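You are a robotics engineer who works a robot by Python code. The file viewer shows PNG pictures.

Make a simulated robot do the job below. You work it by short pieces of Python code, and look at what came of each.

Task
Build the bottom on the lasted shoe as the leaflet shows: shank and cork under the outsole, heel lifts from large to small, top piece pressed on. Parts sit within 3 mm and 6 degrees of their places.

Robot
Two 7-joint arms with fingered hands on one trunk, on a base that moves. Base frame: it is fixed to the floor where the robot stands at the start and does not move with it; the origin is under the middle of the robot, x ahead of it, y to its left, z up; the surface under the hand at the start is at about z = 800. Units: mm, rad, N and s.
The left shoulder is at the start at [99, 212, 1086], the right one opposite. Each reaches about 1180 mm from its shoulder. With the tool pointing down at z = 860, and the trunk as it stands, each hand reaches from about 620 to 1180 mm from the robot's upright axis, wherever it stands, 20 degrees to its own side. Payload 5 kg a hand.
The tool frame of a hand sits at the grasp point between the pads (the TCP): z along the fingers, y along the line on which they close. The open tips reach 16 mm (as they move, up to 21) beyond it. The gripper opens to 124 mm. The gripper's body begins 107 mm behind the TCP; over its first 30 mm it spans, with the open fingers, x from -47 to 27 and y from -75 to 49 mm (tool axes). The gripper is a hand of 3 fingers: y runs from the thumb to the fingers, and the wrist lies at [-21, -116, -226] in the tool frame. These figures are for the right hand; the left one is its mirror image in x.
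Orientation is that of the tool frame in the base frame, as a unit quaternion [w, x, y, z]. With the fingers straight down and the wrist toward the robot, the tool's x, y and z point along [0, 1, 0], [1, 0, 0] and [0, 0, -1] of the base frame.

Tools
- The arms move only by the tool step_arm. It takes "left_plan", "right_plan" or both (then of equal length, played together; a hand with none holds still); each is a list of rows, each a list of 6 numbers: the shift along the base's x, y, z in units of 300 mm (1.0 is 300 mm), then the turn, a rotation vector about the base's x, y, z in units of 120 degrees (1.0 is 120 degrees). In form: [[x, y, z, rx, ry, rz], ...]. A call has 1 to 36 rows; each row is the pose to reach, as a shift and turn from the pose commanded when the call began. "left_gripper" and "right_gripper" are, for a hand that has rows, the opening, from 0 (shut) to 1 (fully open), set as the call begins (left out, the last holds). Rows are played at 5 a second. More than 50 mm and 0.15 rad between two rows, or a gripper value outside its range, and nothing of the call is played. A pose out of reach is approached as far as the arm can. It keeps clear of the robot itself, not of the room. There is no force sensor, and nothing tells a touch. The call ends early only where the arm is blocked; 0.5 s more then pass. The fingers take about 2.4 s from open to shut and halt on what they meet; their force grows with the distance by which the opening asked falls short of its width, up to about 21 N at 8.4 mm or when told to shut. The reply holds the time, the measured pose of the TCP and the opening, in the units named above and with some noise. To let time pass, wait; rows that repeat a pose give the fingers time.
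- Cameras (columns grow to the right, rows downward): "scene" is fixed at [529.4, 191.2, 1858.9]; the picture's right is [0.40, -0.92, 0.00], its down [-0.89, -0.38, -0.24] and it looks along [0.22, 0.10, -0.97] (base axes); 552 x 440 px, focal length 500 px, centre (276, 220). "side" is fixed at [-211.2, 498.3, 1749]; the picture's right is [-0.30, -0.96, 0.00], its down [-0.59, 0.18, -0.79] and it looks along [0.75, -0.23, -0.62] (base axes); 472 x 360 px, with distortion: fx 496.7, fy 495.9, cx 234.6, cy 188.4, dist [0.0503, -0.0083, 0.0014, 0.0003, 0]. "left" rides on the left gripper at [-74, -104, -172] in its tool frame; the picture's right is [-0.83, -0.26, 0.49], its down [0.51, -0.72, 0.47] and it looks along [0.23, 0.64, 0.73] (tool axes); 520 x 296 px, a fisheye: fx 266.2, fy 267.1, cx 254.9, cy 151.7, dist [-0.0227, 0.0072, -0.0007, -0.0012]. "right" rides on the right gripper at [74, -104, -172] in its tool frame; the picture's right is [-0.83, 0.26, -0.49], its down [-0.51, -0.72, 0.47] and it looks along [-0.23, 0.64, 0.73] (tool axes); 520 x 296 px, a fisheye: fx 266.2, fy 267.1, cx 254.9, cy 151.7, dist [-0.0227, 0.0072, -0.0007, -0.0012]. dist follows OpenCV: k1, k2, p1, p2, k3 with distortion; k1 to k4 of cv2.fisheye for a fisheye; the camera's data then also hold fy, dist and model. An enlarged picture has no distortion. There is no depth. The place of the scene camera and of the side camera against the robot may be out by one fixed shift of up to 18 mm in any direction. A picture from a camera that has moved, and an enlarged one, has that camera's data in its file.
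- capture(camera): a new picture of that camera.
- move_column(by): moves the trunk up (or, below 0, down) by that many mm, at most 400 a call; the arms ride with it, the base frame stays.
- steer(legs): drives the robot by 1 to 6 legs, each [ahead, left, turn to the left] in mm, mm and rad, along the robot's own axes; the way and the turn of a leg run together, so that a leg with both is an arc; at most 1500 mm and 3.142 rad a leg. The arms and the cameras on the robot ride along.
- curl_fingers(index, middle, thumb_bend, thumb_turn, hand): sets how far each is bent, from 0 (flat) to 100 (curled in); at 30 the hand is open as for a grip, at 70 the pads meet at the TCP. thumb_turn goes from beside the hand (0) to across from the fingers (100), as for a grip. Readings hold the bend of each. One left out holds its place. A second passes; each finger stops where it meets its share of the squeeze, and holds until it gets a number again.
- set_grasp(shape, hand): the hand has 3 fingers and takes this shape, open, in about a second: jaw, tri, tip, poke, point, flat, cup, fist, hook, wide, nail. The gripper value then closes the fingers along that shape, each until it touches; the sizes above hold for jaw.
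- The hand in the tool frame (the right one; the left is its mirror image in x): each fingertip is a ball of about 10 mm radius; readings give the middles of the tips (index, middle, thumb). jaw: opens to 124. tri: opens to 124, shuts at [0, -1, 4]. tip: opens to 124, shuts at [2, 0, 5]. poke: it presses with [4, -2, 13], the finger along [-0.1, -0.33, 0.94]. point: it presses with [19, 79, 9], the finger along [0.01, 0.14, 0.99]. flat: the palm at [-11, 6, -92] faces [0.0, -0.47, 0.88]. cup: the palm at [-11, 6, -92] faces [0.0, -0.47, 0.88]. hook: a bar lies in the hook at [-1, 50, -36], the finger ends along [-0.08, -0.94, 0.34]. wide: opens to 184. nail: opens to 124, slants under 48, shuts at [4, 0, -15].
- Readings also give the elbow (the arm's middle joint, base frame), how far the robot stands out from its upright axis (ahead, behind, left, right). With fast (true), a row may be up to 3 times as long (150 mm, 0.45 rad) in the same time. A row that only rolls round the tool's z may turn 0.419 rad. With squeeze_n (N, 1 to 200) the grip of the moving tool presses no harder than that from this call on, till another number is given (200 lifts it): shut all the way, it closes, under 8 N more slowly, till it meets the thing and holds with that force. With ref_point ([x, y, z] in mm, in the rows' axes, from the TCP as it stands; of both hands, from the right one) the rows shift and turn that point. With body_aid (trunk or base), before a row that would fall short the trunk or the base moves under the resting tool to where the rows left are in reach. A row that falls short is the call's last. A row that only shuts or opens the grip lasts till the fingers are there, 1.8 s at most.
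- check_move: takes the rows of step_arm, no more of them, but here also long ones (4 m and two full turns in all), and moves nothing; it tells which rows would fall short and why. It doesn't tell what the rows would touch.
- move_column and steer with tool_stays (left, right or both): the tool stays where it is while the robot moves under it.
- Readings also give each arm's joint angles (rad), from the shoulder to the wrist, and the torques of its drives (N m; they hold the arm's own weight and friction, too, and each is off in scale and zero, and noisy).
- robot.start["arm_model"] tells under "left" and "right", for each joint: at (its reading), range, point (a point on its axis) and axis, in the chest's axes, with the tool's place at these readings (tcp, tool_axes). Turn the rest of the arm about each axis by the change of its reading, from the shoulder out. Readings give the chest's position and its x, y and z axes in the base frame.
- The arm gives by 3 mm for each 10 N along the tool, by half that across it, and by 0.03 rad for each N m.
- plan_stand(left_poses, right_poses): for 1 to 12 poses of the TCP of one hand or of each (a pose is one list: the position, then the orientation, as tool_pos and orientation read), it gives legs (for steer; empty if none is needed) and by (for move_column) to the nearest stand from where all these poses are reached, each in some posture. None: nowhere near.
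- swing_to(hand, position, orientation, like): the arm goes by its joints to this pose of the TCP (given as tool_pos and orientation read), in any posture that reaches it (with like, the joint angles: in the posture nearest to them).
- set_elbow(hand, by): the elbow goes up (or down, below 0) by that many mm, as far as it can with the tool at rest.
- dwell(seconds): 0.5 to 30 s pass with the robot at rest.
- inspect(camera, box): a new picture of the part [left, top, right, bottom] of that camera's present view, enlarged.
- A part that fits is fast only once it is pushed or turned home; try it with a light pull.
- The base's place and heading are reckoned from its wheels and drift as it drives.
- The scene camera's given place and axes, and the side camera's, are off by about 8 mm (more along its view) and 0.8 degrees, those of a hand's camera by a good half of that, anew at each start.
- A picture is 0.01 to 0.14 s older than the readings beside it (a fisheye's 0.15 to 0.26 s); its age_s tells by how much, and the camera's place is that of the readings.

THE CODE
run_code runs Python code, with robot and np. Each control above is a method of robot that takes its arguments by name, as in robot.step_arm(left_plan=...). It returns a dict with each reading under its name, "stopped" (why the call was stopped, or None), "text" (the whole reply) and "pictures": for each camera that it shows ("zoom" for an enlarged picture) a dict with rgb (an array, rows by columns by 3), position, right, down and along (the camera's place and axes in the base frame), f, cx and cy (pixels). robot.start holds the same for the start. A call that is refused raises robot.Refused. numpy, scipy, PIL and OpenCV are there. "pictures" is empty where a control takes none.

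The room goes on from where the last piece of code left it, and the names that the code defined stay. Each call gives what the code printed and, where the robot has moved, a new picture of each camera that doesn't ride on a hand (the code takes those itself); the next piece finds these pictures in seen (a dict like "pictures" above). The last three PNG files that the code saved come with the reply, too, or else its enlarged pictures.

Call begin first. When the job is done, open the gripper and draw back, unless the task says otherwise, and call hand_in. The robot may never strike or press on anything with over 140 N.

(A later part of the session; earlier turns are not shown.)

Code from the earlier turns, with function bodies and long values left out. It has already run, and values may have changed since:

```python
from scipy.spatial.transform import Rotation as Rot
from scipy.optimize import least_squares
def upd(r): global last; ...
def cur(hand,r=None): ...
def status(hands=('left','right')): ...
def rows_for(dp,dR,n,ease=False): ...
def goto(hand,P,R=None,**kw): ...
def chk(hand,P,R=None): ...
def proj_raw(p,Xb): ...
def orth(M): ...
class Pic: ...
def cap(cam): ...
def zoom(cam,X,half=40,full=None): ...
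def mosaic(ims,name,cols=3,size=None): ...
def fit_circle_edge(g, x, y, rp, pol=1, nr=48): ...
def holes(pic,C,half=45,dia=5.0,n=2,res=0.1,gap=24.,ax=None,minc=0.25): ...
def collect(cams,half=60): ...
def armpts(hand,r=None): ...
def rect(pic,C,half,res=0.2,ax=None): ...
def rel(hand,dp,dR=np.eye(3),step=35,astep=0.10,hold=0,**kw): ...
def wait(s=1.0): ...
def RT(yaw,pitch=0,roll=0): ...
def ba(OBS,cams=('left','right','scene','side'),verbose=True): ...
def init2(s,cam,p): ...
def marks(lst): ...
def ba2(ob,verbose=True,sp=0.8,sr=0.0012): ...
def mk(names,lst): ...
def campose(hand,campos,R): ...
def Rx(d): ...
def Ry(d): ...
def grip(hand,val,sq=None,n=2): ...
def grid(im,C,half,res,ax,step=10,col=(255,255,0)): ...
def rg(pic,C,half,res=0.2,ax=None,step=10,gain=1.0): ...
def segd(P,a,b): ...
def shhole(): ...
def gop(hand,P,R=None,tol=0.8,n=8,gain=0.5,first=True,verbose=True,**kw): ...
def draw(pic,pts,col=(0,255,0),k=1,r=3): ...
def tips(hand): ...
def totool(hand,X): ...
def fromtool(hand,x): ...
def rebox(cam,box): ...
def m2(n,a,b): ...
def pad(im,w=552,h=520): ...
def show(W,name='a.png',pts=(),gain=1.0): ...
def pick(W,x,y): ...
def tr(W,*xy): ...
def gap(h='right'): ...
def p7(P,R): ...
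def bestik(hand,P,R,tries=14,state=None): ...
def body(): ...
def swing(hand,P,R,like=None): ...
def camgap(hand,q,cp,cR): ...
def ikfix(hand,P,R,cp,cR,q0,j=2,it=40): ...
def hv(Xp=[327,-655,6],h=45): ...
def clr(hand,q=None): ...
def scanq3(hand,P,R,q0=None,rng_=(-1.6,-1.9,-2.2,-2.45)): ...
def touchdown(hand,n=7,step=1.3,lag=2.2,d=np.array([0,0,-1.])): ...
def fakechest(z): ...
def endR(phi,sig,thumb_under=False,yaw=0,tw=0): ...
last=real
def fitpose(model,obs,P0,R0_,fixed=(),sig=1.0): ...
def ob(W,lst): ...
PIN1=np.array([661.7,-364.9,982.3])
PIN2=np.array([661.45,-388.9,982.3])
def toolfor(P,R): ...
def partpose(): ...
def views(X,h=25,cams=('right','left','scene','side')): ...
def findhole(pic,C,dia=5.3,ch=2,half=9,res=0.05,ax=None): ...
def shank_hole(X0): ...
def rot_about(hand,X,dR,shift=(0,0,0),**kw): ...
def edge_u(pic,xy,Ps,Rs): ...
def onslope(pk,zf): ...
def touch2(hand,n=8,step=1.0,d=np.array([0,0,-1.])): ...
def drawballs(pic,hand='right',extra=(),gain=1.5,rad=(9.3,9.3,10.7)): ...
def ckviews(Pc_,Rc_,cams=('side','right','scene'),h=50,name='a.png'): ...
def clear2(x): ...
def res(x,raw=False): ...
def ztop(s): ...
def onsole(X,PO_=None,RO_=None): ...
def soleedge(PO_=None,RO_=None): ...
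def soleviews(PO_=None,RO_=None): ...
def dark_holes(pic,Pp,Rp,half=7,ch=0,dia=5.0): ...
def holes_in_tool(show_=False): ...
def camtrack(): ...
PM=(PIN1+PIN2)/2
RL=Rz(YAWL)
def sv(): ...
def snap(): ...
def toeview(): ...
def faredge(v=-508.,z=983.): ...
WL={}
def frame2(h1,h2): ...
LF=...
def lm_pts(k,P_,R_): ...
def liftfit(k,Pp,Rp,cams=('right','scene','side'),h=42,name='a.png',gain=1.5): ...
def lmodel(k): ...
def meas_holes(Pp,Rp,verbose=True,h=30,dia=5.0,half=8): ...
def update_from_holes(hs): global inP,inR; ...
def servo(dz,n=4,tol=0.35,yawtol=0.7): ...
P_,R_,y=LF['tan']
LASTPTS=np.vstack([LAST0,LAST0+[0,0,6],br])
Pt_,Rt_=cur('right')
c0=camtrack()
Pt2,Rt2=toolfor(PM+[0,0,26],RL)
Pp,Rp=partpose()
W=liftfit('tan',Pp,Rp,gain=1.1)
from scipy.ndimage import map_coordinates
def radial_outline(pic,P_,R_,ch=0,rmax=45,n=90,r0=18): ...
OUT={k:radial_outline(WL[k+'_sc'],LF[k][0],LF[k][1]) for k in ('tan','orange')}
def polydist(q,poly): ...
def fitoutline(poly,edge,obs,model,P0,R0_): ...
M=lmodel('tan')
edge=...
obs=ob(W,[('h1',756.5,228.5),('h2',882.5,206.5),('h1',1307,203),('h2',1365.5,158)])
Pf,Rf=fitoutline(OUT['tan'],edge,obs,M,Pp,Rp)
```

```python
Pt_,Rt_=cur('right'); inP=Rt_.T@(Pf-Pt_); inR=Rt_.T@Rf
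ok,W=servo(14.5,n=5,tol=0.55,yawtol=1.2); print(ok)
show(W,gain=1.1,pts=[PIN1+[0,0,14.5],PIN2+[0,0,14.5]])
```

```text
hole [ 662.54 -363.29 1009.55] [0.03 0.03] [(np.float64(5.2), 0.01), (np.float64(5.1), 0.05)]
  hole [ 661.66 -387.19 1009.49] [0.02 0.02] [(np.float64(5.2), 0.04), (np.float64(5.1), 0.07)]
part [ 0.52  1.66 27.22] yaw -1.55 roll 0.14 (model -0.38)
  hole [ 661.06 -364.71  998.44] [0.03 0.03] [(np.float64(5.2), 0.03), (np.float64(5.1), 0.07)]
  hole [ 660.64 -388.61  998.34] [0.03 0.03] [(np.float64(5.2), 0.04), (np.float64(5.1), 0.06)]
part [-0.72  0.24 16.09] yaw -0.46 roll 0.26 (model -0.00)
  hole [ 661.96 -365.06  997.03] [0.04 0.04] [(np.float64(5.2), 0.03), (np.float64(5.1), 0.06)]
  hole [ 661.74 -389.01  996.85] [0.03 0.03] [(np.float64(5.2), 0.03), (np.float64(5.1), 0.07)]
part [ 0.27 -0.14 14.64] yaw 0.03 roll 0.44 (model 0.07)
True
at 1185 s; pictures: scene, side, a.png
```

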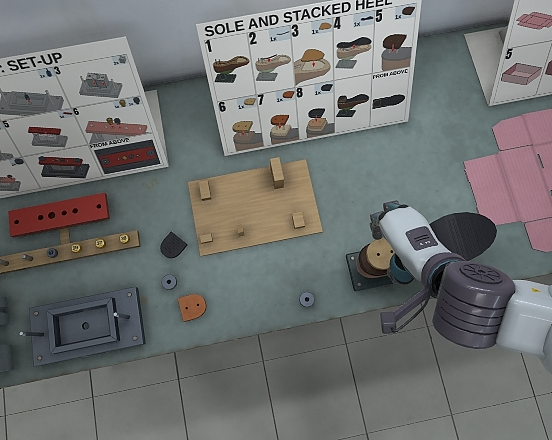

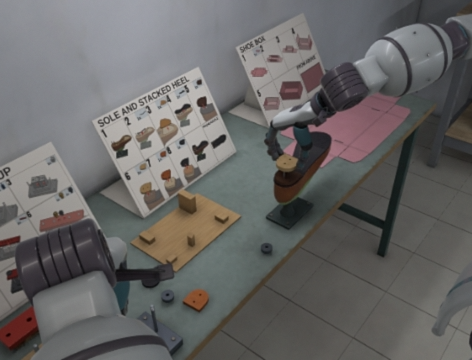

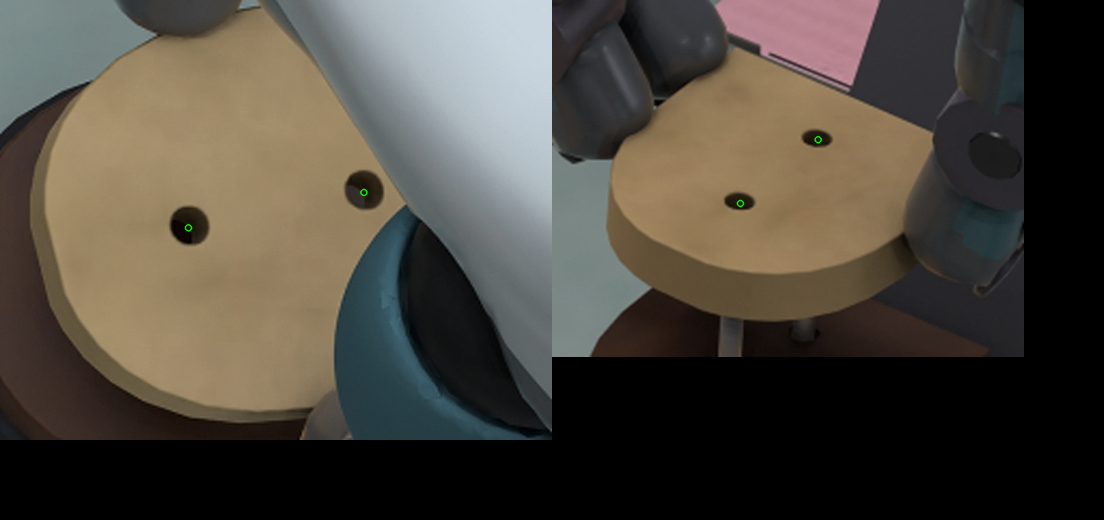

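```python
rel('right',[0,0,-17],step=1.5,hold=1); wait(.6); print(gap())
Pp,Rp=partpose(); print(Pp-PM); W=liftfit('tan',Pp,Rp,gain=1.1)
```

```text
(70.5, [[9.4, 32.7, 5.0], [-15.1, 33.0, 3.7], [0.3, -37.2, 3.9]], [55.0, 55.0, 55.0, 100.0])
[ 1.08 -2.14 -1.76]
at 1188 s; pictures: scene, side, a.png
```

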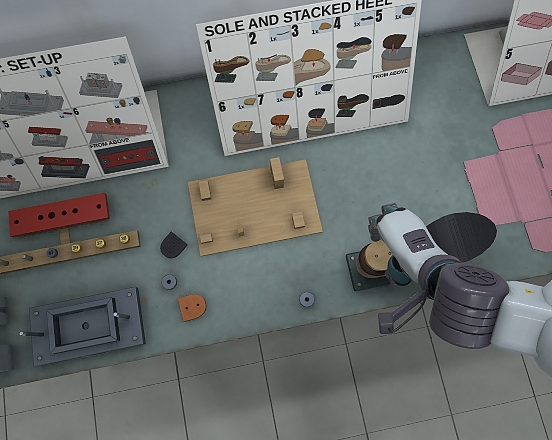

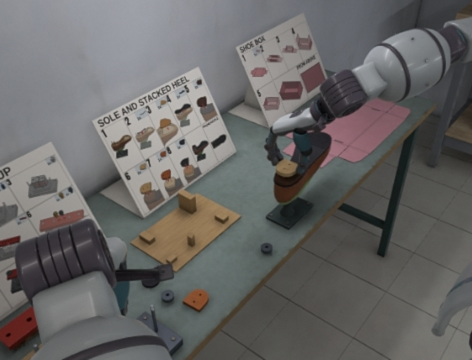

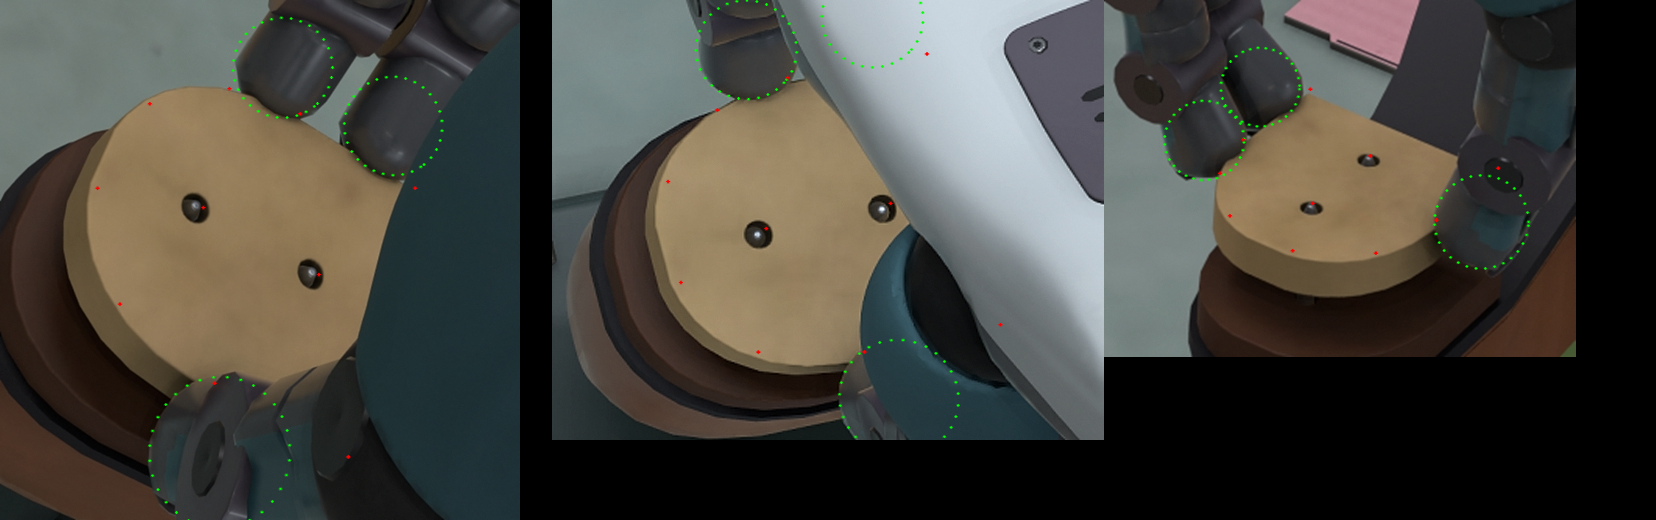

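```python
rel('right',[0,0.3,-13],step=2,hold=1); wait(.6); print(gap(),partpose()[0])
grip('right',0.53,n=5); wait(.5)
rel('right',[0,0,45],step=10); rel('right',[0,0,55],step=25)
goto('right',[760,-470,1090],RT(0)); wait(.5)
W=views(PM+[0,0,-20],45,cams=('scene','side')); show(W,gain=1.2,pts=lm_pts('tan',np.r_[PM[:2],966],RL))
P_,R_,y=LF['orange']
for yy in (184.6,150,120,100):
    print(yy); scanq3('right',np.r_[P_[:2],816],RT(yy),q0=[2.2,0.3,-1.9,1.8,1.5,-0.6,-0.8],rng_=(-1.2,-1.9,-2.4))
```

```text
(69.14, [[9.4, 32.7, 5.0], [-15.1, 33.0, 3.7], [0.8, -35.9, 4.1]], [55.0, 55.0, 55.0, 100.0]) [ 661.75 -378.42  966.04]
184.6
False [ 1.7  -0.08 -1.2   0.96  1.55 -2.01 -2.13] elbow [ 491. -320. 1027.] {'fore': 94, 'drum': 306, 'hand': 280, 'cam': 267} 78
True [ 2.05 -0.08 -1.9   0.96  2.23 -1.68 -2.25] elbow [ 523. -324. 1164.] {'fore': 148, 'drum': 304, 'hand': 276, 'cam': 266} 91
True [ 2.27 -0.22 -2.4   0.96  2.75 -1.51 -2.48] elbow [ 509. -266. 1251.] {'fore': 210, 'drum': 304, 'hand': 276, 'cam': 266} 103
150
True [ 1.67  0.07 -1.2   1.13  1.69 -1.71 -1.58] elbow [ 492. -393. 1014.] {'fore': 54, 'drum': 255, 'hand': 264, 'cam': 203} 48
True [ 2.07  0.07 -1.9   1.13  2.36 -1.33 -1.77] elbow [ 528. -396. 1173.] {'fore': 105, 'drum': 255, 'hand': 264, 'cam': 203} 80
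False [ 2.31 -0.09 -2.4   1.13  2.86 -1.18 -2.07] elbow [ 518. -328. 1276.] {'fore': 166, 'drum': 253, 'hand': 260, 'cam': 200} 97
120
True [ 1.63  0.2  -1.2   1.35  1.63 -1.4  -1.09] elbow [ 480. -459.  998.] {'fore': 22, 'drum': 202, 'hand': 224, 'cam': 188} 67
True [ 2.08  0.21 -1.9   1.35  2.29 -0.96 -1.28] elbow [ 523. -463. 1181.] {'fore': 72, 'drum': 202, 'hand': 224, 'cam': 188} 94
False [ 2.37  0.02 -2.4   1.34  2.86 -0.78 -1.71] elbow [ 517. -381. 1304.] {'fore': 140, 'drum': 204, 'hand': 220, 'cam': 176} 104
100
True [ 1.6   0.28 -1.2   1.49  1.48 -1.23 -0.71] elbow [ 467. -493.  987.] {'fore': 14, 'drum': 177, 'hand': 204, 'cam': 204} 91
True [ 2.09  0.29 -1.9   1.49  2.08 -0.73 -0.83] elbow [ 517. -498. 1184.] {'fore': 64, 'drum': 177, 'hand': 204, 'cam': 204} 106
False [ 2.41  0.08 -2.4   1.49  2.86 -0.49 -1.41] elbow [ 513. -409. 1320.] {'fore': 129, 'drum': 178, 'hand': 202, 'cam': 193} 109
at 1198 s; pictures: scene, side, a.png
```

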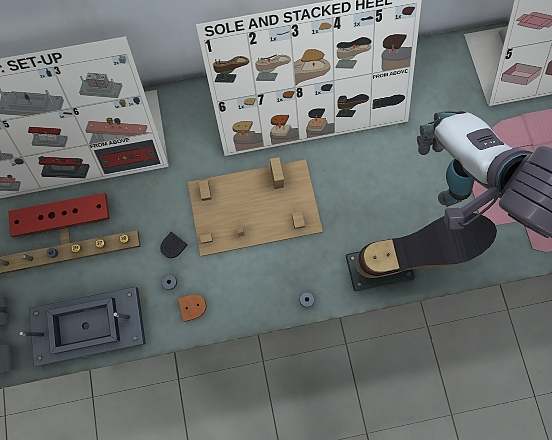

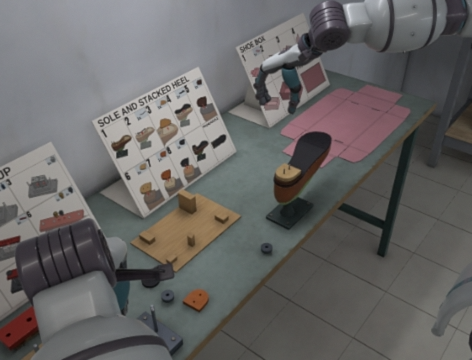

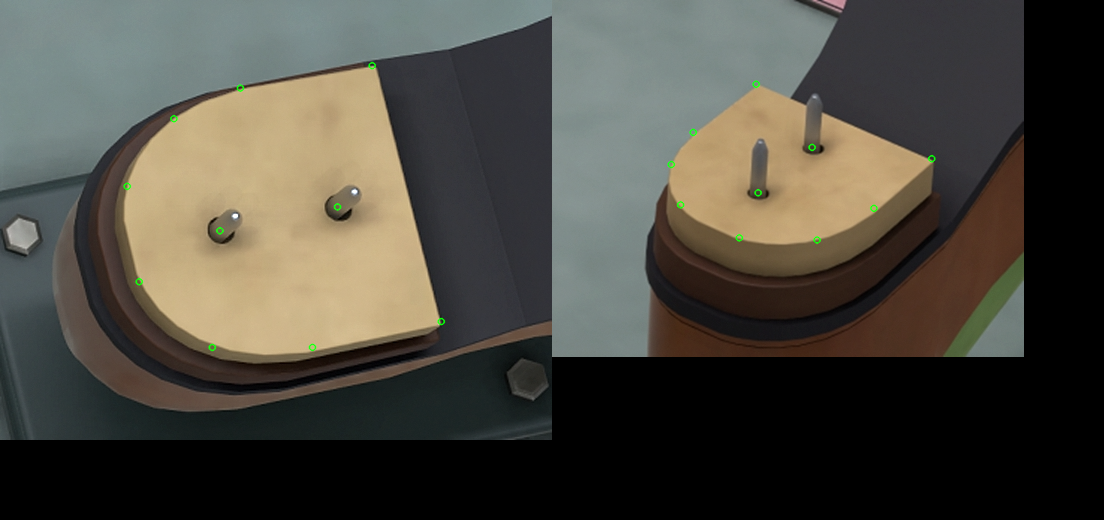

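```python
tn=np.array(lm_pts('tan',np.r_[PM[:2],966],RL)); LASTPTS=np.vstack([LASTPTS,tn])
Rb=RT(184.57,0,0); Pb=P_+R_@[0.8,-3.5,0]; Pb[2]=816.0
print(chk('right',[740,-200,1100],RT(60)))
goto('right',[740,-200,1100],RT(60),right_gripper=0.48); print(last['right_joint angles'],clr('right'))
print(chk('right',[690,-60,1020],RT(125)))
goto('right',[690,-60,1020],RT(125)); print(last['right_joint angles'],clr('right'))
print(chk('right',Pb+[0,0,130],Rb))
cp=np.array(last['chest position']);cR=np.array(last['chest axes']).T
print(camgap('right',np.array(last['right_joint angles']),cp,cR))
```

```text
every row is in reach
right fingertips at the last pose, as now bent (base frame): [[713.0, 295.0, 1094.0], [737.0, 296.0, 1094.0], [728.0, 210.0, 1095.0]]
[2.398, 0.668, -1.726, 1.681, 1.854, -0.93, -0.073] {'fore': 254, 'drum': 243, 'hand': 231, 'cam': 282}
every row is in reach
right fingertips at the last pose, as now bent (base frame): [[564.0, 346.0, 1015.0], [571.0, 369.0, 1015.0], [641.0, 326.0, 1017.0]]
[2.129, 0.3, -1.522, 1.339, 2.18, -1.377, -1.187] {'fore': 167, 'drum': 275, 'hand': 276, 'cam': 251}
every row is in reach
right fingertips at the last pose, as now bent (base frame): [[525.0, 337.0, 942.0], [509.0, 355.0, 942.0], [582.0, 393.0, 944.0]]
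64.12173511561487
at 1204 s; pictures: scene, side
```

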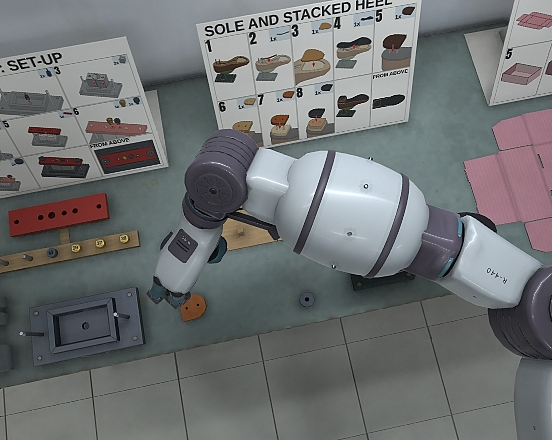

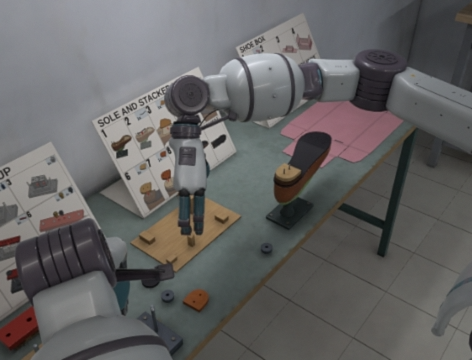

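```python
def cg(h='right'):
    cp=np.array(last['chest position']);cR=np.array(last['chest axes']).T
    return round(camgap(h,np.array(last[h+'_joint angles']),cp,cR))
goto('right',[675,-30,920],RT(125)); print(last['right_joint angles'],clr('right'),cg())
upd(robot.set_elbow(hand='right',by=70)); print(last['right_joint angles'],clr('right'),cg())
for yy in (140,155,170,184.6): scanq3('right',Pb+[0,0,90],RT(yy),rng_=(last['right_joint angles'][2],))
```

```text
[2.035, 0.264, -1.592, 1.347, 2.124, -1.253, -1.215] {'fore': 104, 'drum': 239, 'hand': 249, 'cam': 208} 75
[2.201, 0.241, -1.848, 1.349, 2.375, -1.119, -1.333] {'fore': 137, 'drum': 238, 'hand': 248, 'cam': 208} 84
True [ 2.17  0.14 -1.85  1.26  2.39 -1.27 -1.55] elbow [ 528. -430. 1226.] {'fore': 144, 'drum': 269, 'hand': 278, 'cam': 225} 76
True [ 2.16  0.07 -1.85  1.16  2.4  -1.45 -1.77] elbow [ 529. -396. 1222.] {'fore': 160, 'drum': 289, 'hand': 286, 'cam': 241} 72
True [ 2.16  0.   -1.85  1.08  2.36 -1.61 -1.98] elbow [ 529. -363. 1218.] {'fore': 179, 'drum': 310, 'hand': 286, 'cam': 264} 76
True [ 2.15 -0.05 -1.85  1.02  2.29 -1.74 -2.19] elbow [ 526. -335. 1216.] {'fore': 190, 'drum': 329, 'hand': 286, 'cam': 293} 85
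at 1206 s; pictures: scene, side
```

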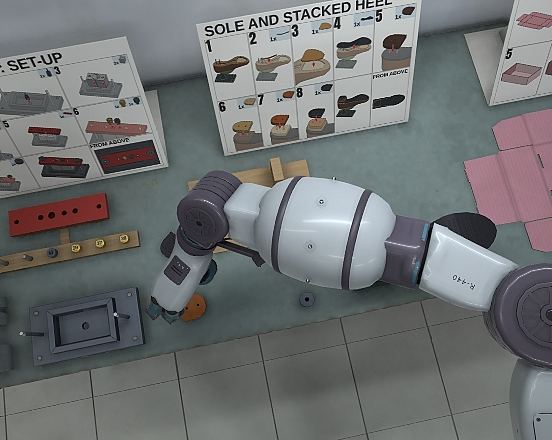

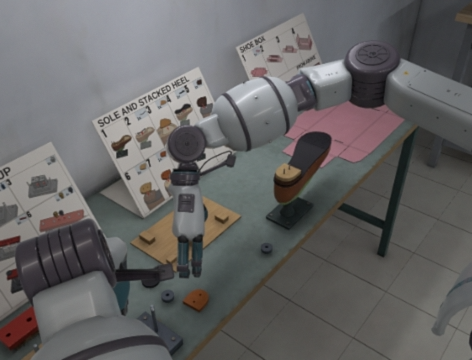

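```python
goto('right',Pb+[0,0,60],RT(125),step=20)
upd(robot.set_elbow(hand='right',by=65)); print(last['right_joint angles'],clr('right'),cg())
for yy in (140,155,170,184.57):
    goto('right',Pb+[0,0,60],RT(yy),astep=0.06); print(last['right_joint angles'],cg())
    if cg()<70: break
W=views(P_,55,cams=('right','scene','side'))
ims=[pad(drawballs(p,gain=1.3,extra=lm_pts('orange',P_,R_))) for p in W.values()]
mosaic(ims,'a.png',3); status()
```

```text
[2.299, 0.141, -2.11, 1.356, 2.625, -0.939, -1.487] {'fore': 149, 'drum': 237, 'hand': 251, 'cam': 208} 95
[2.171, 0.122, -1.943, 1.243, 2.454, -1.211, -1.613] 81
[2.131, 0.063, -1.873, 1.14, 2.386, -1.424, -1.791] 74
[2.108, -0.005, -1.862, 1.054, 2.335, -1.585, -2.007] 79
[2.08, -0.052, -1.81, 1.011, 2.215, -1.74, -2.19] 86
left P [ 560.8   258.11 1120.4 ] ypr [-39.83   0.08   0.08] open 0.0 elbow [  97.81  511.37 1204.3 ] q [ 1.25  1.54 -0.39  2.01  1.83 -1.25 -0.21]
right P [659.86  -7.51 876.5 ] ypr [-175.17    0.16   -0.2 ] open 59.6 elbow [ 523.69 -334.34 1190.2 ] q [ 2.08 -0.05 -1.81  1.01  2.21 -1.74 -2.19]
at 1214 s; pictures: scene, side, a.png
```

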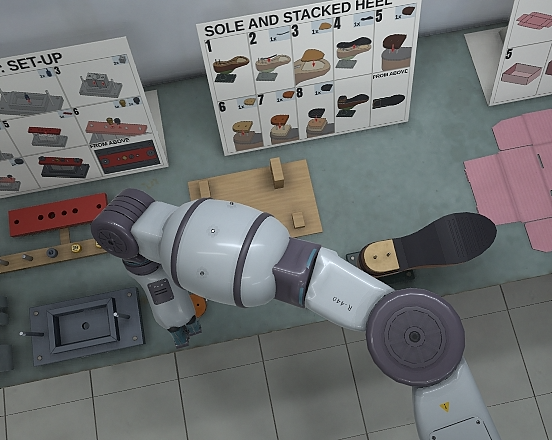

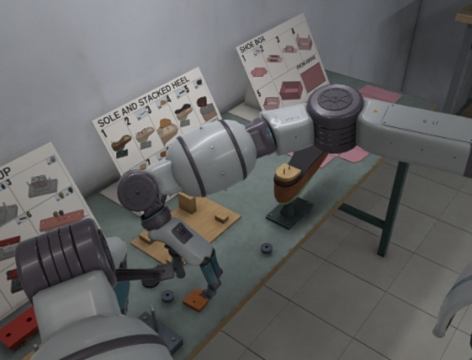

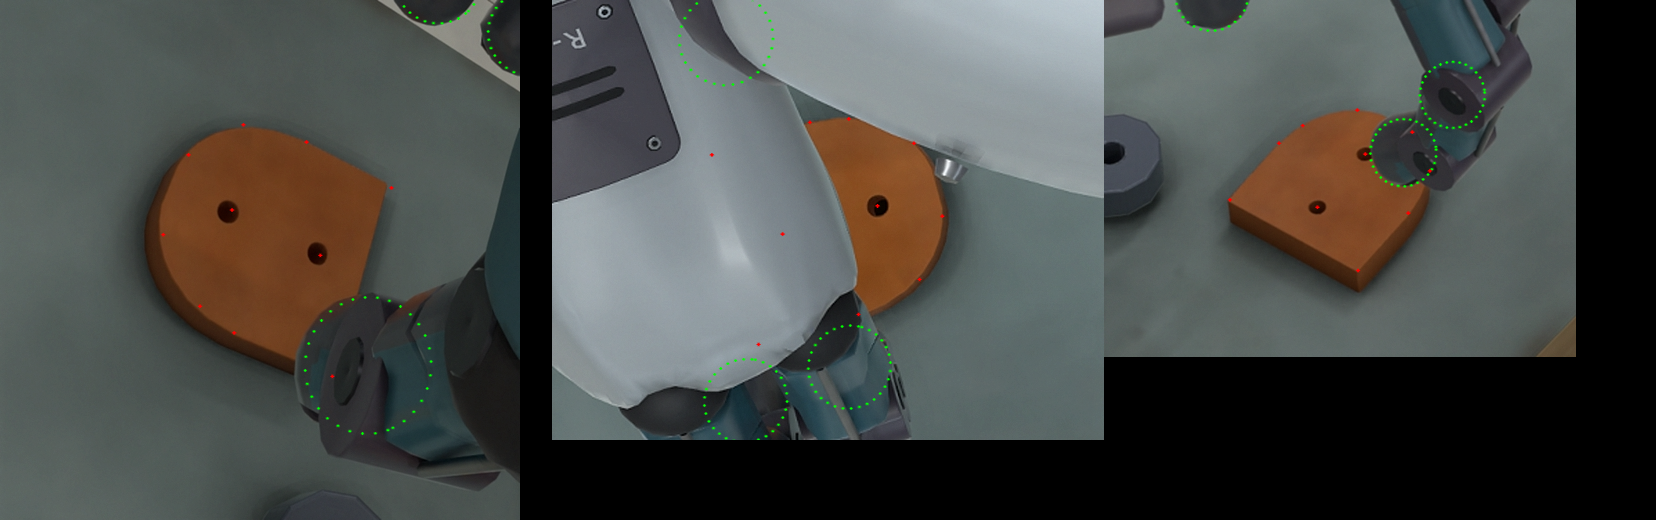

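```python
gop('right',Pb+[0,0,20],Rb,n=2,step=12)
gop('right',Pb+[0,0,4],Rb,n=3,step=5,tol=0.7); print(clr('right'),cg())
for i in range(8):
    if cur('right')[0][2]<815.7: break
    if touch2('right',n=1,step=0.9): break
W=views(P_,50,cams=('right','side'))
ims=[pad(drawballs(p,gain=1.5,extra=lm_pts('orange',P_,R_))) for p in W.values()]
mosaic(ims,'a.png',3)
print([(R_.T@(t-P_)).round(1) for t in tips('right')],clr('right'))
```

```text
it 1 err [-1.05 -1.19 -0.5 ] [ 0.02 -0.26  0.1 ]
it 2 err [-0.15  0.13 -0.3 ] [ 0.23 -0.4  -0.05]
{'fore': 125, 'drum': 306, 'hand': 278, 'cam': 268} 86
0 [660.2   -8.96 819.  ] [0. 0. 0.] [51.33  0.8  -1.03]
0 [659.51  -8.73 817.7 ] [0. 0. 0.] [50.91  0.93 -0.98]
0 [659.51  -8.73 817.7 ] [0. 0. 0.] [49.37  1.01 -1.13]
0 [660.03  -8.84 817.5 ] [0. 0. 0.] [49.05  0.79 -0.57]
0 [659.62  -8.92 817.3 ] [0. 0. 0.] [46.04  0.42 -0.53]
0 [659.38  -7.67 816.5 ] [0.6 0.  0. ] [49.44  0.34 -0.55]
[array([42. ,  4.5,  0.6]), array([ 41.8, -20.5,   0.9]), array([-39.3,  -4. ,   2.9])] {'fore': 124, 'drum': 306, 'hand': 279, 'cam': 268}
at 1228 s; pictures: scene, side, a.png
```

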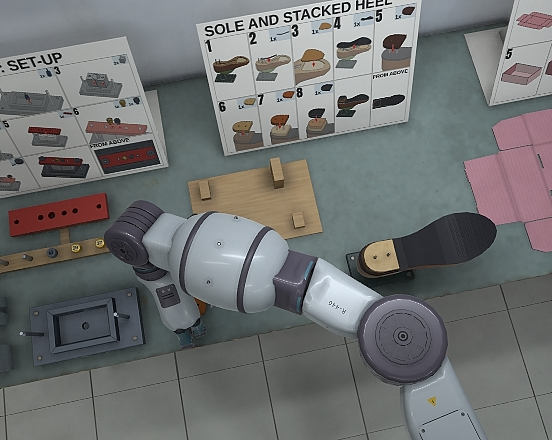

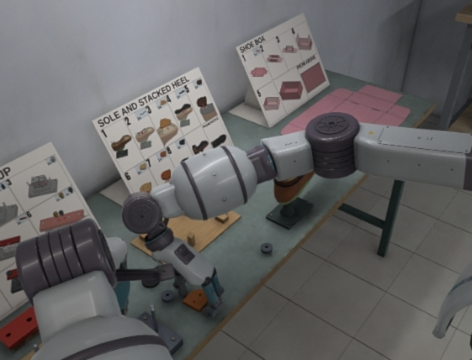

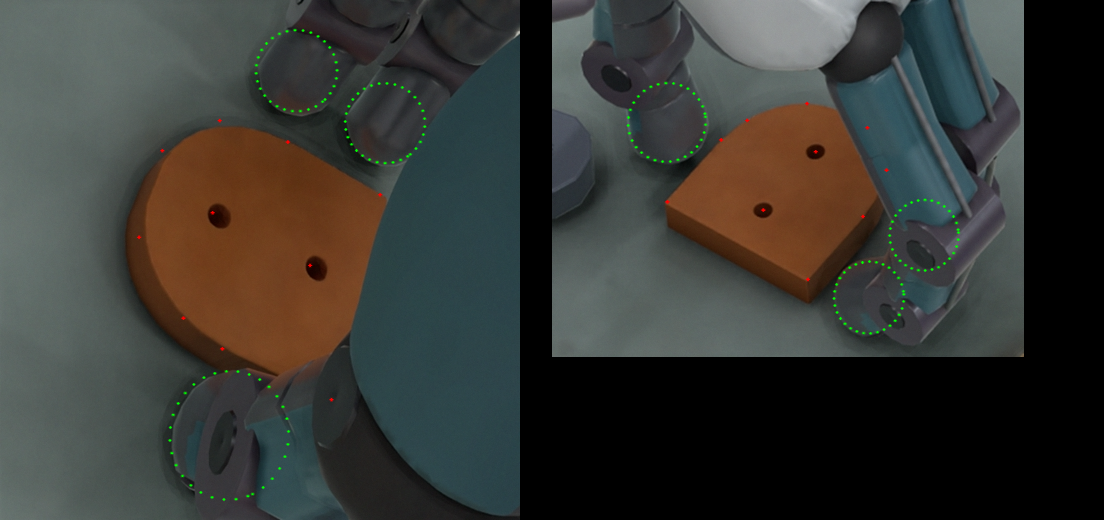

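```python
T_=tips('right')
rot_about('right',(T_[0]+T_[1])/2,Rot.from_rotvec(R_[:,1]*np.radians(-1.1)).as_matrix(),shift=R_@[-0.5,0.8,0],hold=2); wait(.6)
print([(R_.T@(t-P_)).round(1) for t in tips('right')],gap())
grip('right',0.0,sq=8,n=9); wait(.8); print(gap(),cur('right')[0],[(R_.T@(t-P_)).round(1) for t in tips('right')])
rel('right',[0,0,9],step=2,hold=1); wait(.6); print(gap())
Pt_,Rt_=cur('right'); inP=Rt_.T@(P_+[0,0,8]-Pt_); inR=Rt_.T@R_
for i in range(3): print(camtrack()); wait(2)
W=liftfit('orange',P_+[0,0,8],R_,cams=('right','side'))
```

```text
[array([41.6,  4.4,  1. ]), array([ 41.2, -20.3,   1.2]), array([-38.9,  -4. ,   1.4])] (80.86, [[8.4, 40.0, 4.9], [-16.3, 39.7, 4.8], [-0.2, -40.4, 4.2]], [51.0, 51.0, 52.0, 100.0])
(65.99, [[8.6, 28.3, 5.3], [-15.8, 28.7, 4.8], [0.0, -37.1, 3.5]], [58.0, 58.0, 56.0, 100.0]) [661.05  -7.72 816.3 ] [array([28.8,  4.6,  0.3]), array([ 29.2, -19.8,   0.9]), array([-36.6,  -3.8,   1.8])]
(65.06, [[8.6, 28.3, 5.3], [-15.8, 28.7, 4.8], [-0.2, -36.1, 2.4]], [58.0, 57.0, 56.0, 100.0])
[-11.4   46.09   8.33  56.63]
[-11.59  46.09   8.14  56.57]
[-11.59  46.07   8.14  56.55]
at 1240 s; pictures: scene, side, a.png
```

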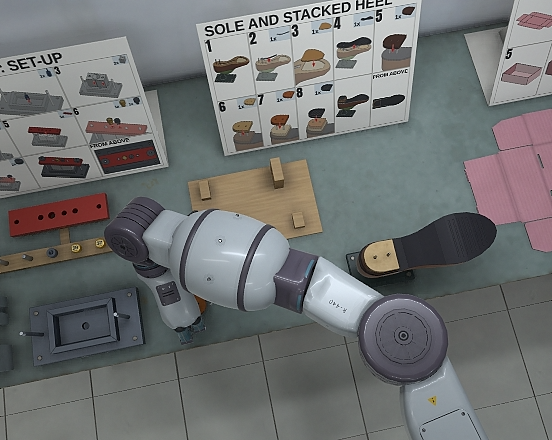

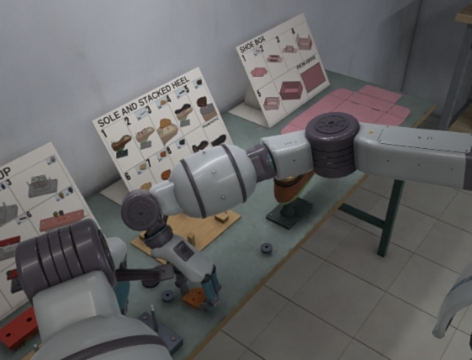

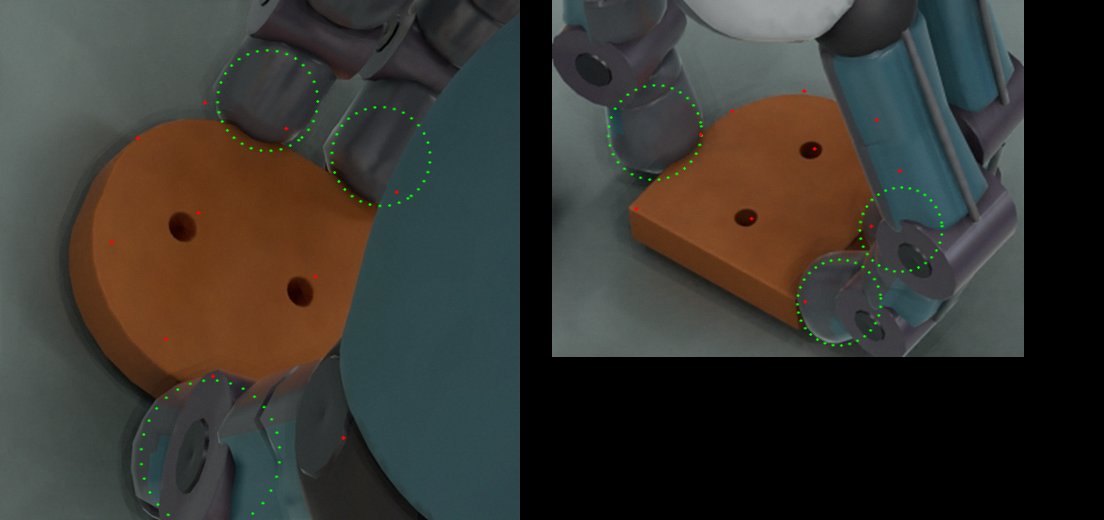

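```python
inP=inP+[0,-2.3,1.2]; c0=camtrack()
rel('right',[0,0,35],step=8); print(camtrack()-c0)
upd(robot.set_elbow(hand='right',by=45)); print(last['right_joint angles'],cg(),camtrack()-c0)
Pq=cur('right')[0]+[10,-15,0]
for yy in (170,155,140,120,95):
    if yy in(155,140) and cg()<80: upd(robot.set_elbow(hand='right',by=25))
    goto('right',Pq,RT(yy),astep=0.05); print(yy,last['right_joint angles'],cg(),clr('right'),gap()[0])
    if cg()<70: break
wait(.5); print(camtrack()-c0)
```

```text
[-0.06  0.24  0.04  0.29]
[2.084, -0.073, -1.894, 0.977, 2.278, -1.707, -2.238] 89 [ 0.04 -0.11 -0.06 -0.18]
170 [2.056, 0.017, -1.813, 1.037, 2.257, -1.614, -2.025] 79 {'fore': 141, 'drum': 283, 'hand': 264, 'cam': 238} 64.86
155 [2.089, 0.08, -1.868, 1.126, 2.353, -1.424, -1.822] 76 {'fore': 124, 'drum': 261, 'hand': 262, 'cam': 210} 64.47
140 [2.107, 0.157, -1.873, 1.23, 2.365, -1.241, -1.599] 79 {'fore': 107, 'drum': 239, 'hand': 249, 'cam': 192} 65.29
120 [2.122, 0.237, -1.902, 1.361, 2.334, -0.984, -1.304] 93 {'fore': 94, 'drum': 205, 'hand': 223, 'cam': 183} 65.29
95 [2.243, 0.278, -2.059, 1.538, 2.26, -0.614, -0.817] 109 {'fore': 109, 'drum': 179, 'hand': 202, 'cam': 209} 64.88
[-0.1  -0.13 -0.55  0.02]
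at 1254 s; pictures: scene, side, 2463_zoom.png, 2466_zoom.png, 2476_zoom.png
```

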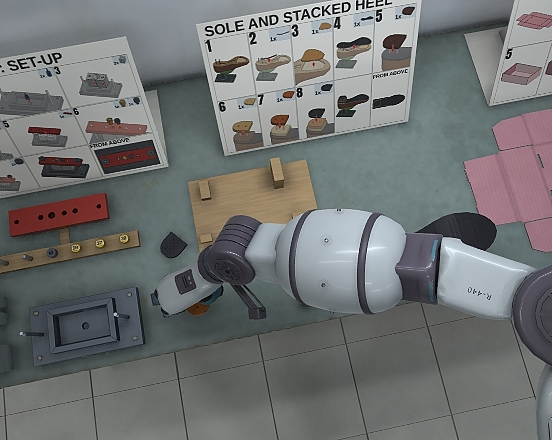

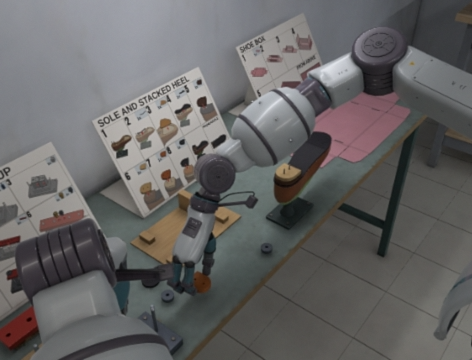

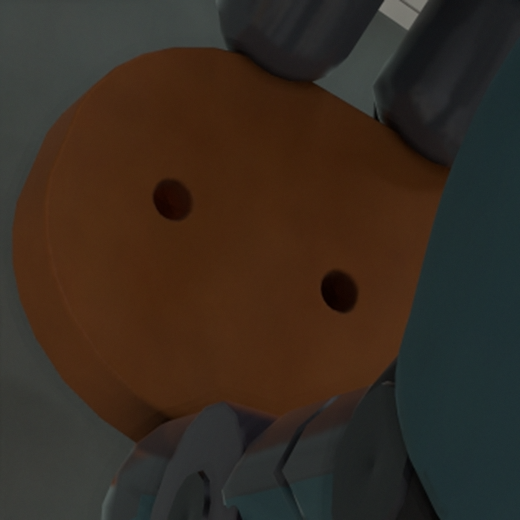

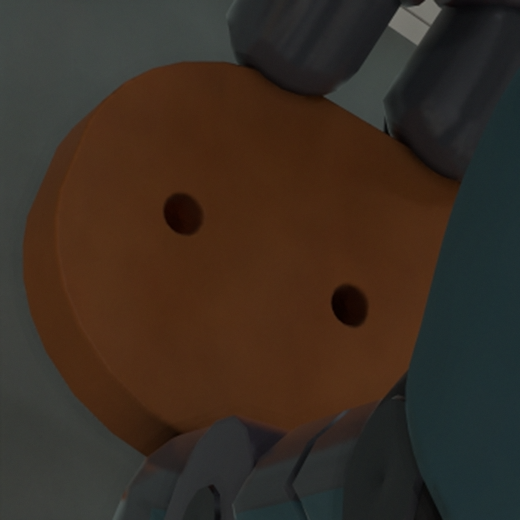

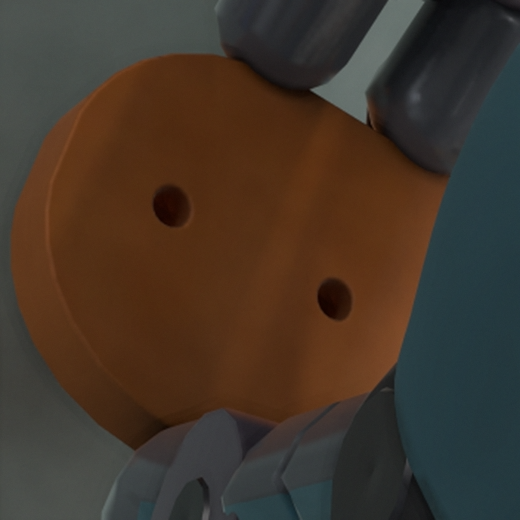

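```python
goto('right',[690,-90,930],RT(70),step=20,astep=0.05); print(last['right_joint angles'],cg(),clr('right'))
goto('right',[700,-200,1050],RT(30),step=20,astep=0.05); print(last['right_joint angles'],cg(),clr('right'),camtrack()-c0)
Pt2,Rt2=toolfor(PM+[0,0,65],RL); goto('right',Pt2,Rt2,step=20,astep=0.05); wait(.5); print(camtrack()-c0,gap()[0])
Pt2,Rt2=toolfor(PM+[0,0,26],RL); gop('right',Pt2,Rt2,n=2,step=10); print(camtrack()-c0,gap()[0],last['right_joint angles'])
Pp,Rp=partpose(); W=liftfit('orange',Pp,Rp,gain=1.2)
```

```text
[2.539, 0.346, -2.29, 1.738, 2.154, -0.361, -0.26] 110 {'fore': 164, 'drum': 161, 'hand': 171, 'cam': 206}
[2.88, 0.447, -2.436, 1.946, 1.534, -0.478, 0.962] 110 {'fore': 247, 'drum': 201, 'hand': 186, 'cam': 246} [-0.03 -0.11 -0.53 -0.03]
[-0.19 -0.05 -0.64  0.06] 64.88
it 1 err [ 1.12  0.82 -0.33] [-0.07 -0.06  0.1 ]
[-0.19 -0.03 -0.64  0.09] 64.88 [2.531, 0.974, -2.03, 2.159, 1.079, -1.14, 1.326]
at 1267 s; pictures: scene, side, a.png
```

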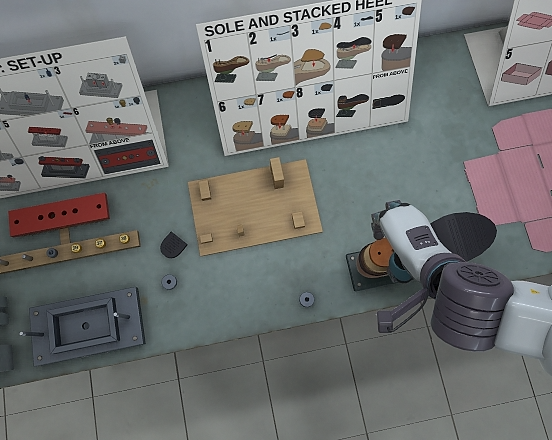

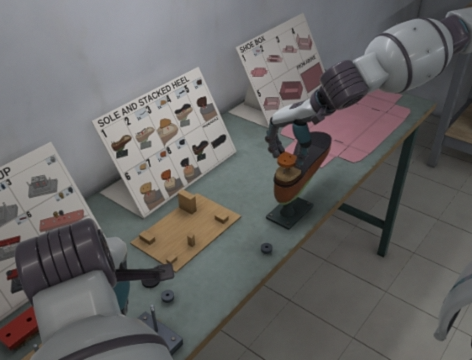

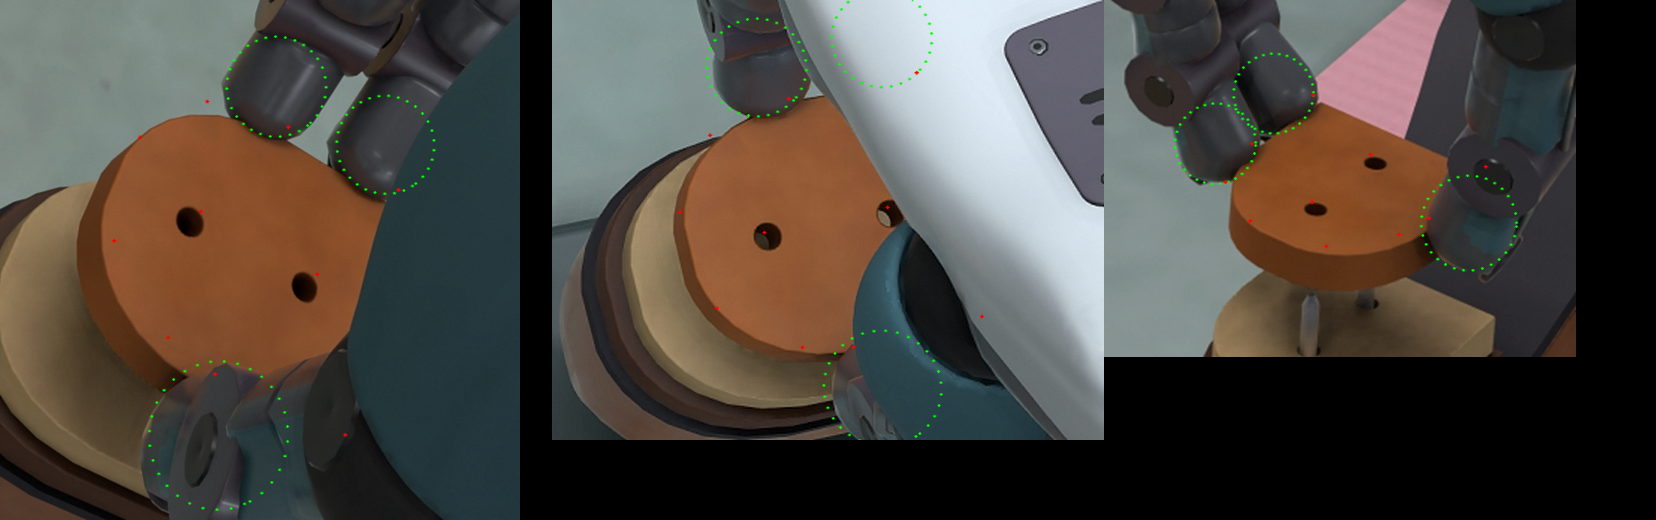

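```python
M=lmodel('orange')
edge=[pick(W,*p) for p in [(1232,190),(1235,210),(1260,235),(1300,251),(1345,255),(1390,246),(1420,230),(1324,104),(1400,136),(1446,157),(1250,163)]]
obs=ob(W,[('h1',767,236),('h2',889.5,213),('h1',1315.5,209),('h2',1375,163)])
Pf,Rf=fitoutline(OUT['orange'],edge,obs,M,Pp,Rp)
Pt_,Rt_=cur('right'); inP=Rt_.T@(Pf-Pt_); inR=Rt_.T@Rf
show(W,pts=[Pf+Rf@np.r_[q,0] for q in OUT['orange'][::2]])
def meas_holes(Pp,Rp,verbose=True,h=30,dia=5.0,half=8):
    W=views(Pp,h,('scene','side')); o=[]
    for c in W:
        uv,d,e=findhole(W[c],Pp+Rp@[0,12,0],dia=dia,ch=0,half=half+2); o.append((W[c],uv[0],uv[1],d,e))
    X1,er=marks([x[:3] for x in o])
    uv,d,e=findhole(W['side'],Pp+Rp@[0,-12,0],dia=dia,ch=0,half=half+2)
    f=lambda z: np.linalg.norm(W['side'].onz(uv[0],uv[1],z)-X1)-23.9
    from scipy.optimize import brentq
    X2=W['side'].onz(uv[0],uv[1],brentq(f,X1[2]-5,X1[2]+5))
    if verbose: print('  holes',X1,X2,np.round(er,2),[(round(x[3],1),round(x[4],2)) for x in o],round(d,1),round(e,2))
    return [X1,X2],W
hs,_=meas_holes(*partpose())
```

```text
fit [ 662.01 -377.06 1005.26] [-2.02  0.91 -0.86] res [ 0.   0.   0.3  0.3  0.1 -0.2 -0.6  0.6 -0.1 -0.7 -1.  -0.2 -0.2  0.3  0.2 -0.4  0.7  0.2 -0.2]
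  holes [ 662.26 -365.02 1005.65] [ 661.58 -388.91 1005.41] [0.02 0.02] [(np.float64(5.3), 0.02), (np.float64(5.1), 0.06)] 5.1 0.06
at 1267 s; pictures: a.png
```

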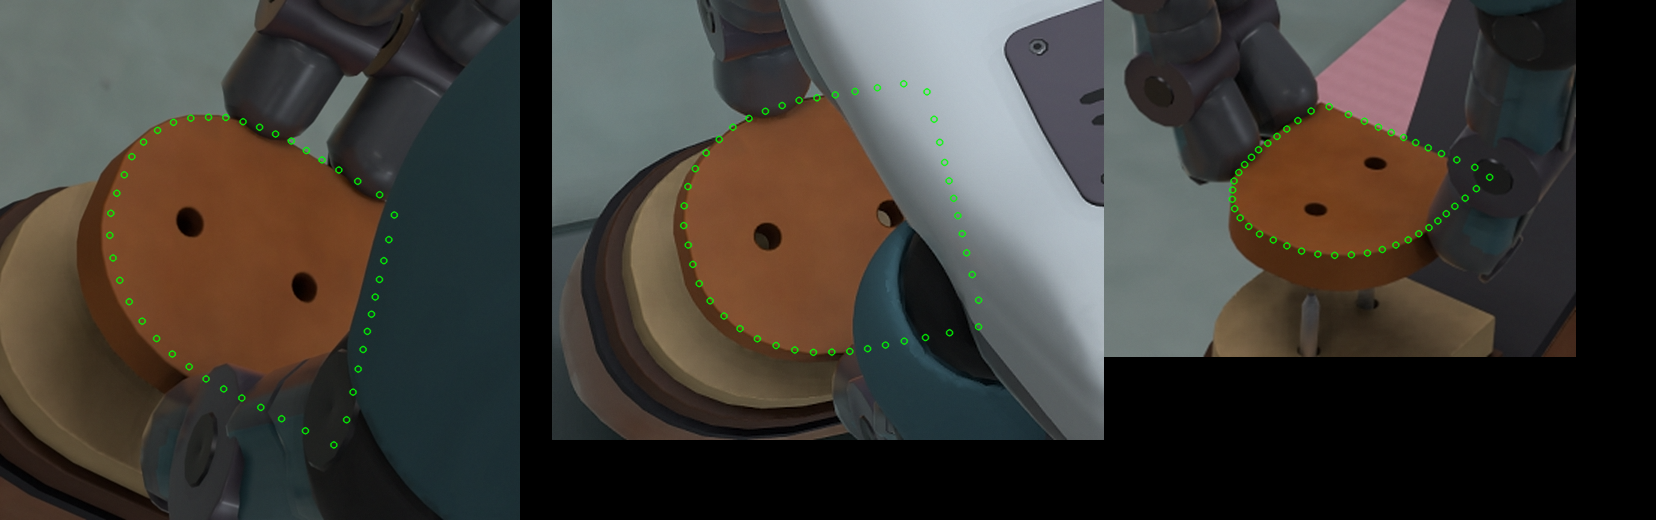

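```python
ok,W=servo(14.5,n=6,tol=0.5,yawtol=1.2); print(ok)
show(W,gain=1.2,pts=[PIN1+[0,0,14.5],PIN2+[0,0,14.5]])
```

```text
holes [ 662.26 -365.04 1005.64] [ 661.58 -388.92 1005.41] [0.03 0.03] [(np.float64(5.3), 0.02), (np.float64(5.1), 0.06)] 5.1 0.05
part [ 0.34 -0.08 23.23] yaw -1.09 roll 0.56 (model -0.86)
  holes [ 662.13 -366.04  998.67] [ 661.67 -389.93  998.45] [0.03 0.03] [(np.float64(5.3), 0.02), (np.float64(5.1), 0.05)] 5.1 0.05
part [ 0.33 -1.08 16.26] yaw -0.55 roll 0.54 (model -0.31)
  holes [ 662.24 -365.12  996.57] [ 662.   -389.01  996.36] [0.02 0.02] [(np.float64(5.2), 0.0), (np.float64(5.1), 0.07)] 5.1 0.08
part [ 0.54 -0.17 14.16] yaw -0.03 roll 0.49 (model 0.11)
  holes [ 661.26 -364.96  997.56] [ 661.02 -388.86  997.33] [0.02 0.02] [(np.float64(5.2), 0.03), (np.float64(5.1), 0.06)] 5.1 0.07
part [-0.43 -0.01 15.14] yaw -0.02 roll 0.55 (model 0.30)
True
at 1270 s; pictures: scene, side, a.png
```

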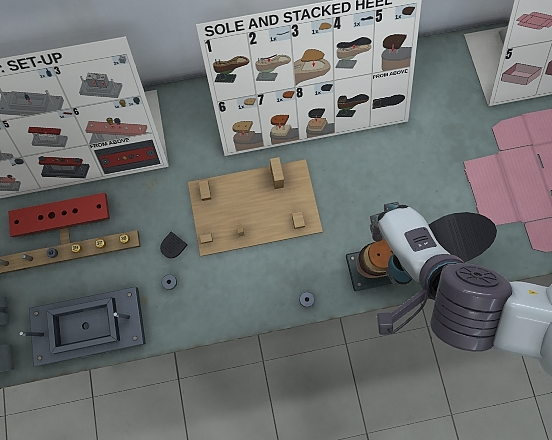

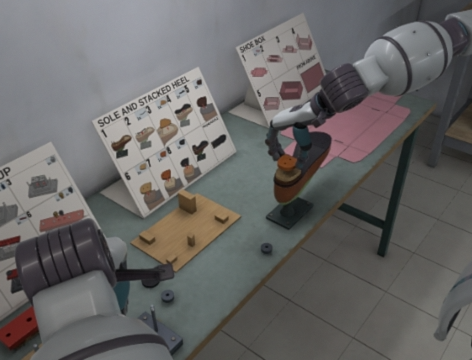

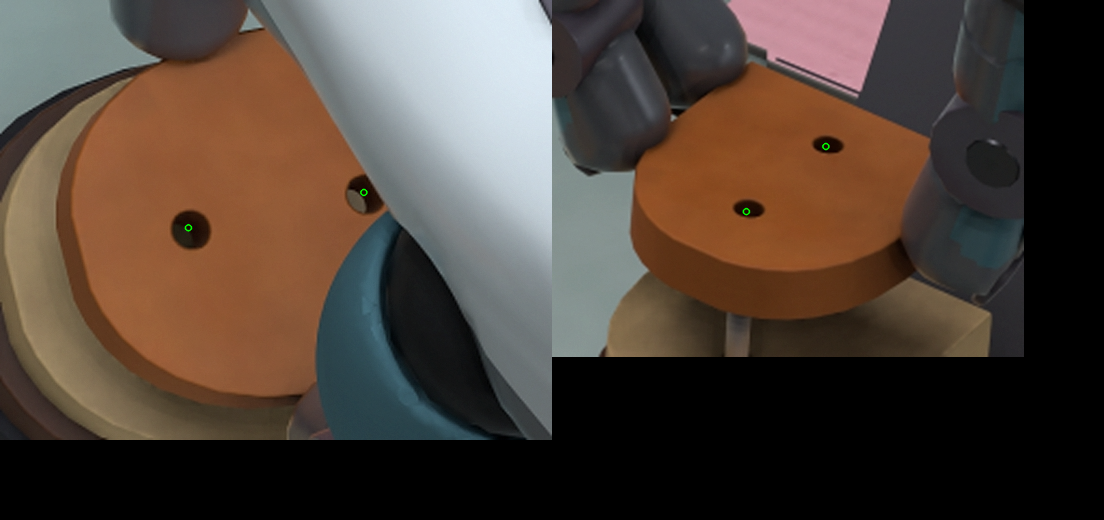

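```python
rel('right',[0.2,0,-18],step=1.5,hold=1); wait(.6); print(gap())
Pp,Rp=partpose(); print(Pp-PM); W=liftfit('orange',Pp,Rp,gain=1.2)
```

```text
(64.88, [[8.6, 28.3, 5.3], [-16.1, 29.0, 4.9], [1.0, -36.1, 3.2]], [58.0, 58.0, 55.0, 100.0])
[ 1.08  1.14 -2.96]
at 1274 s; pictures: scene, side, a.png
```

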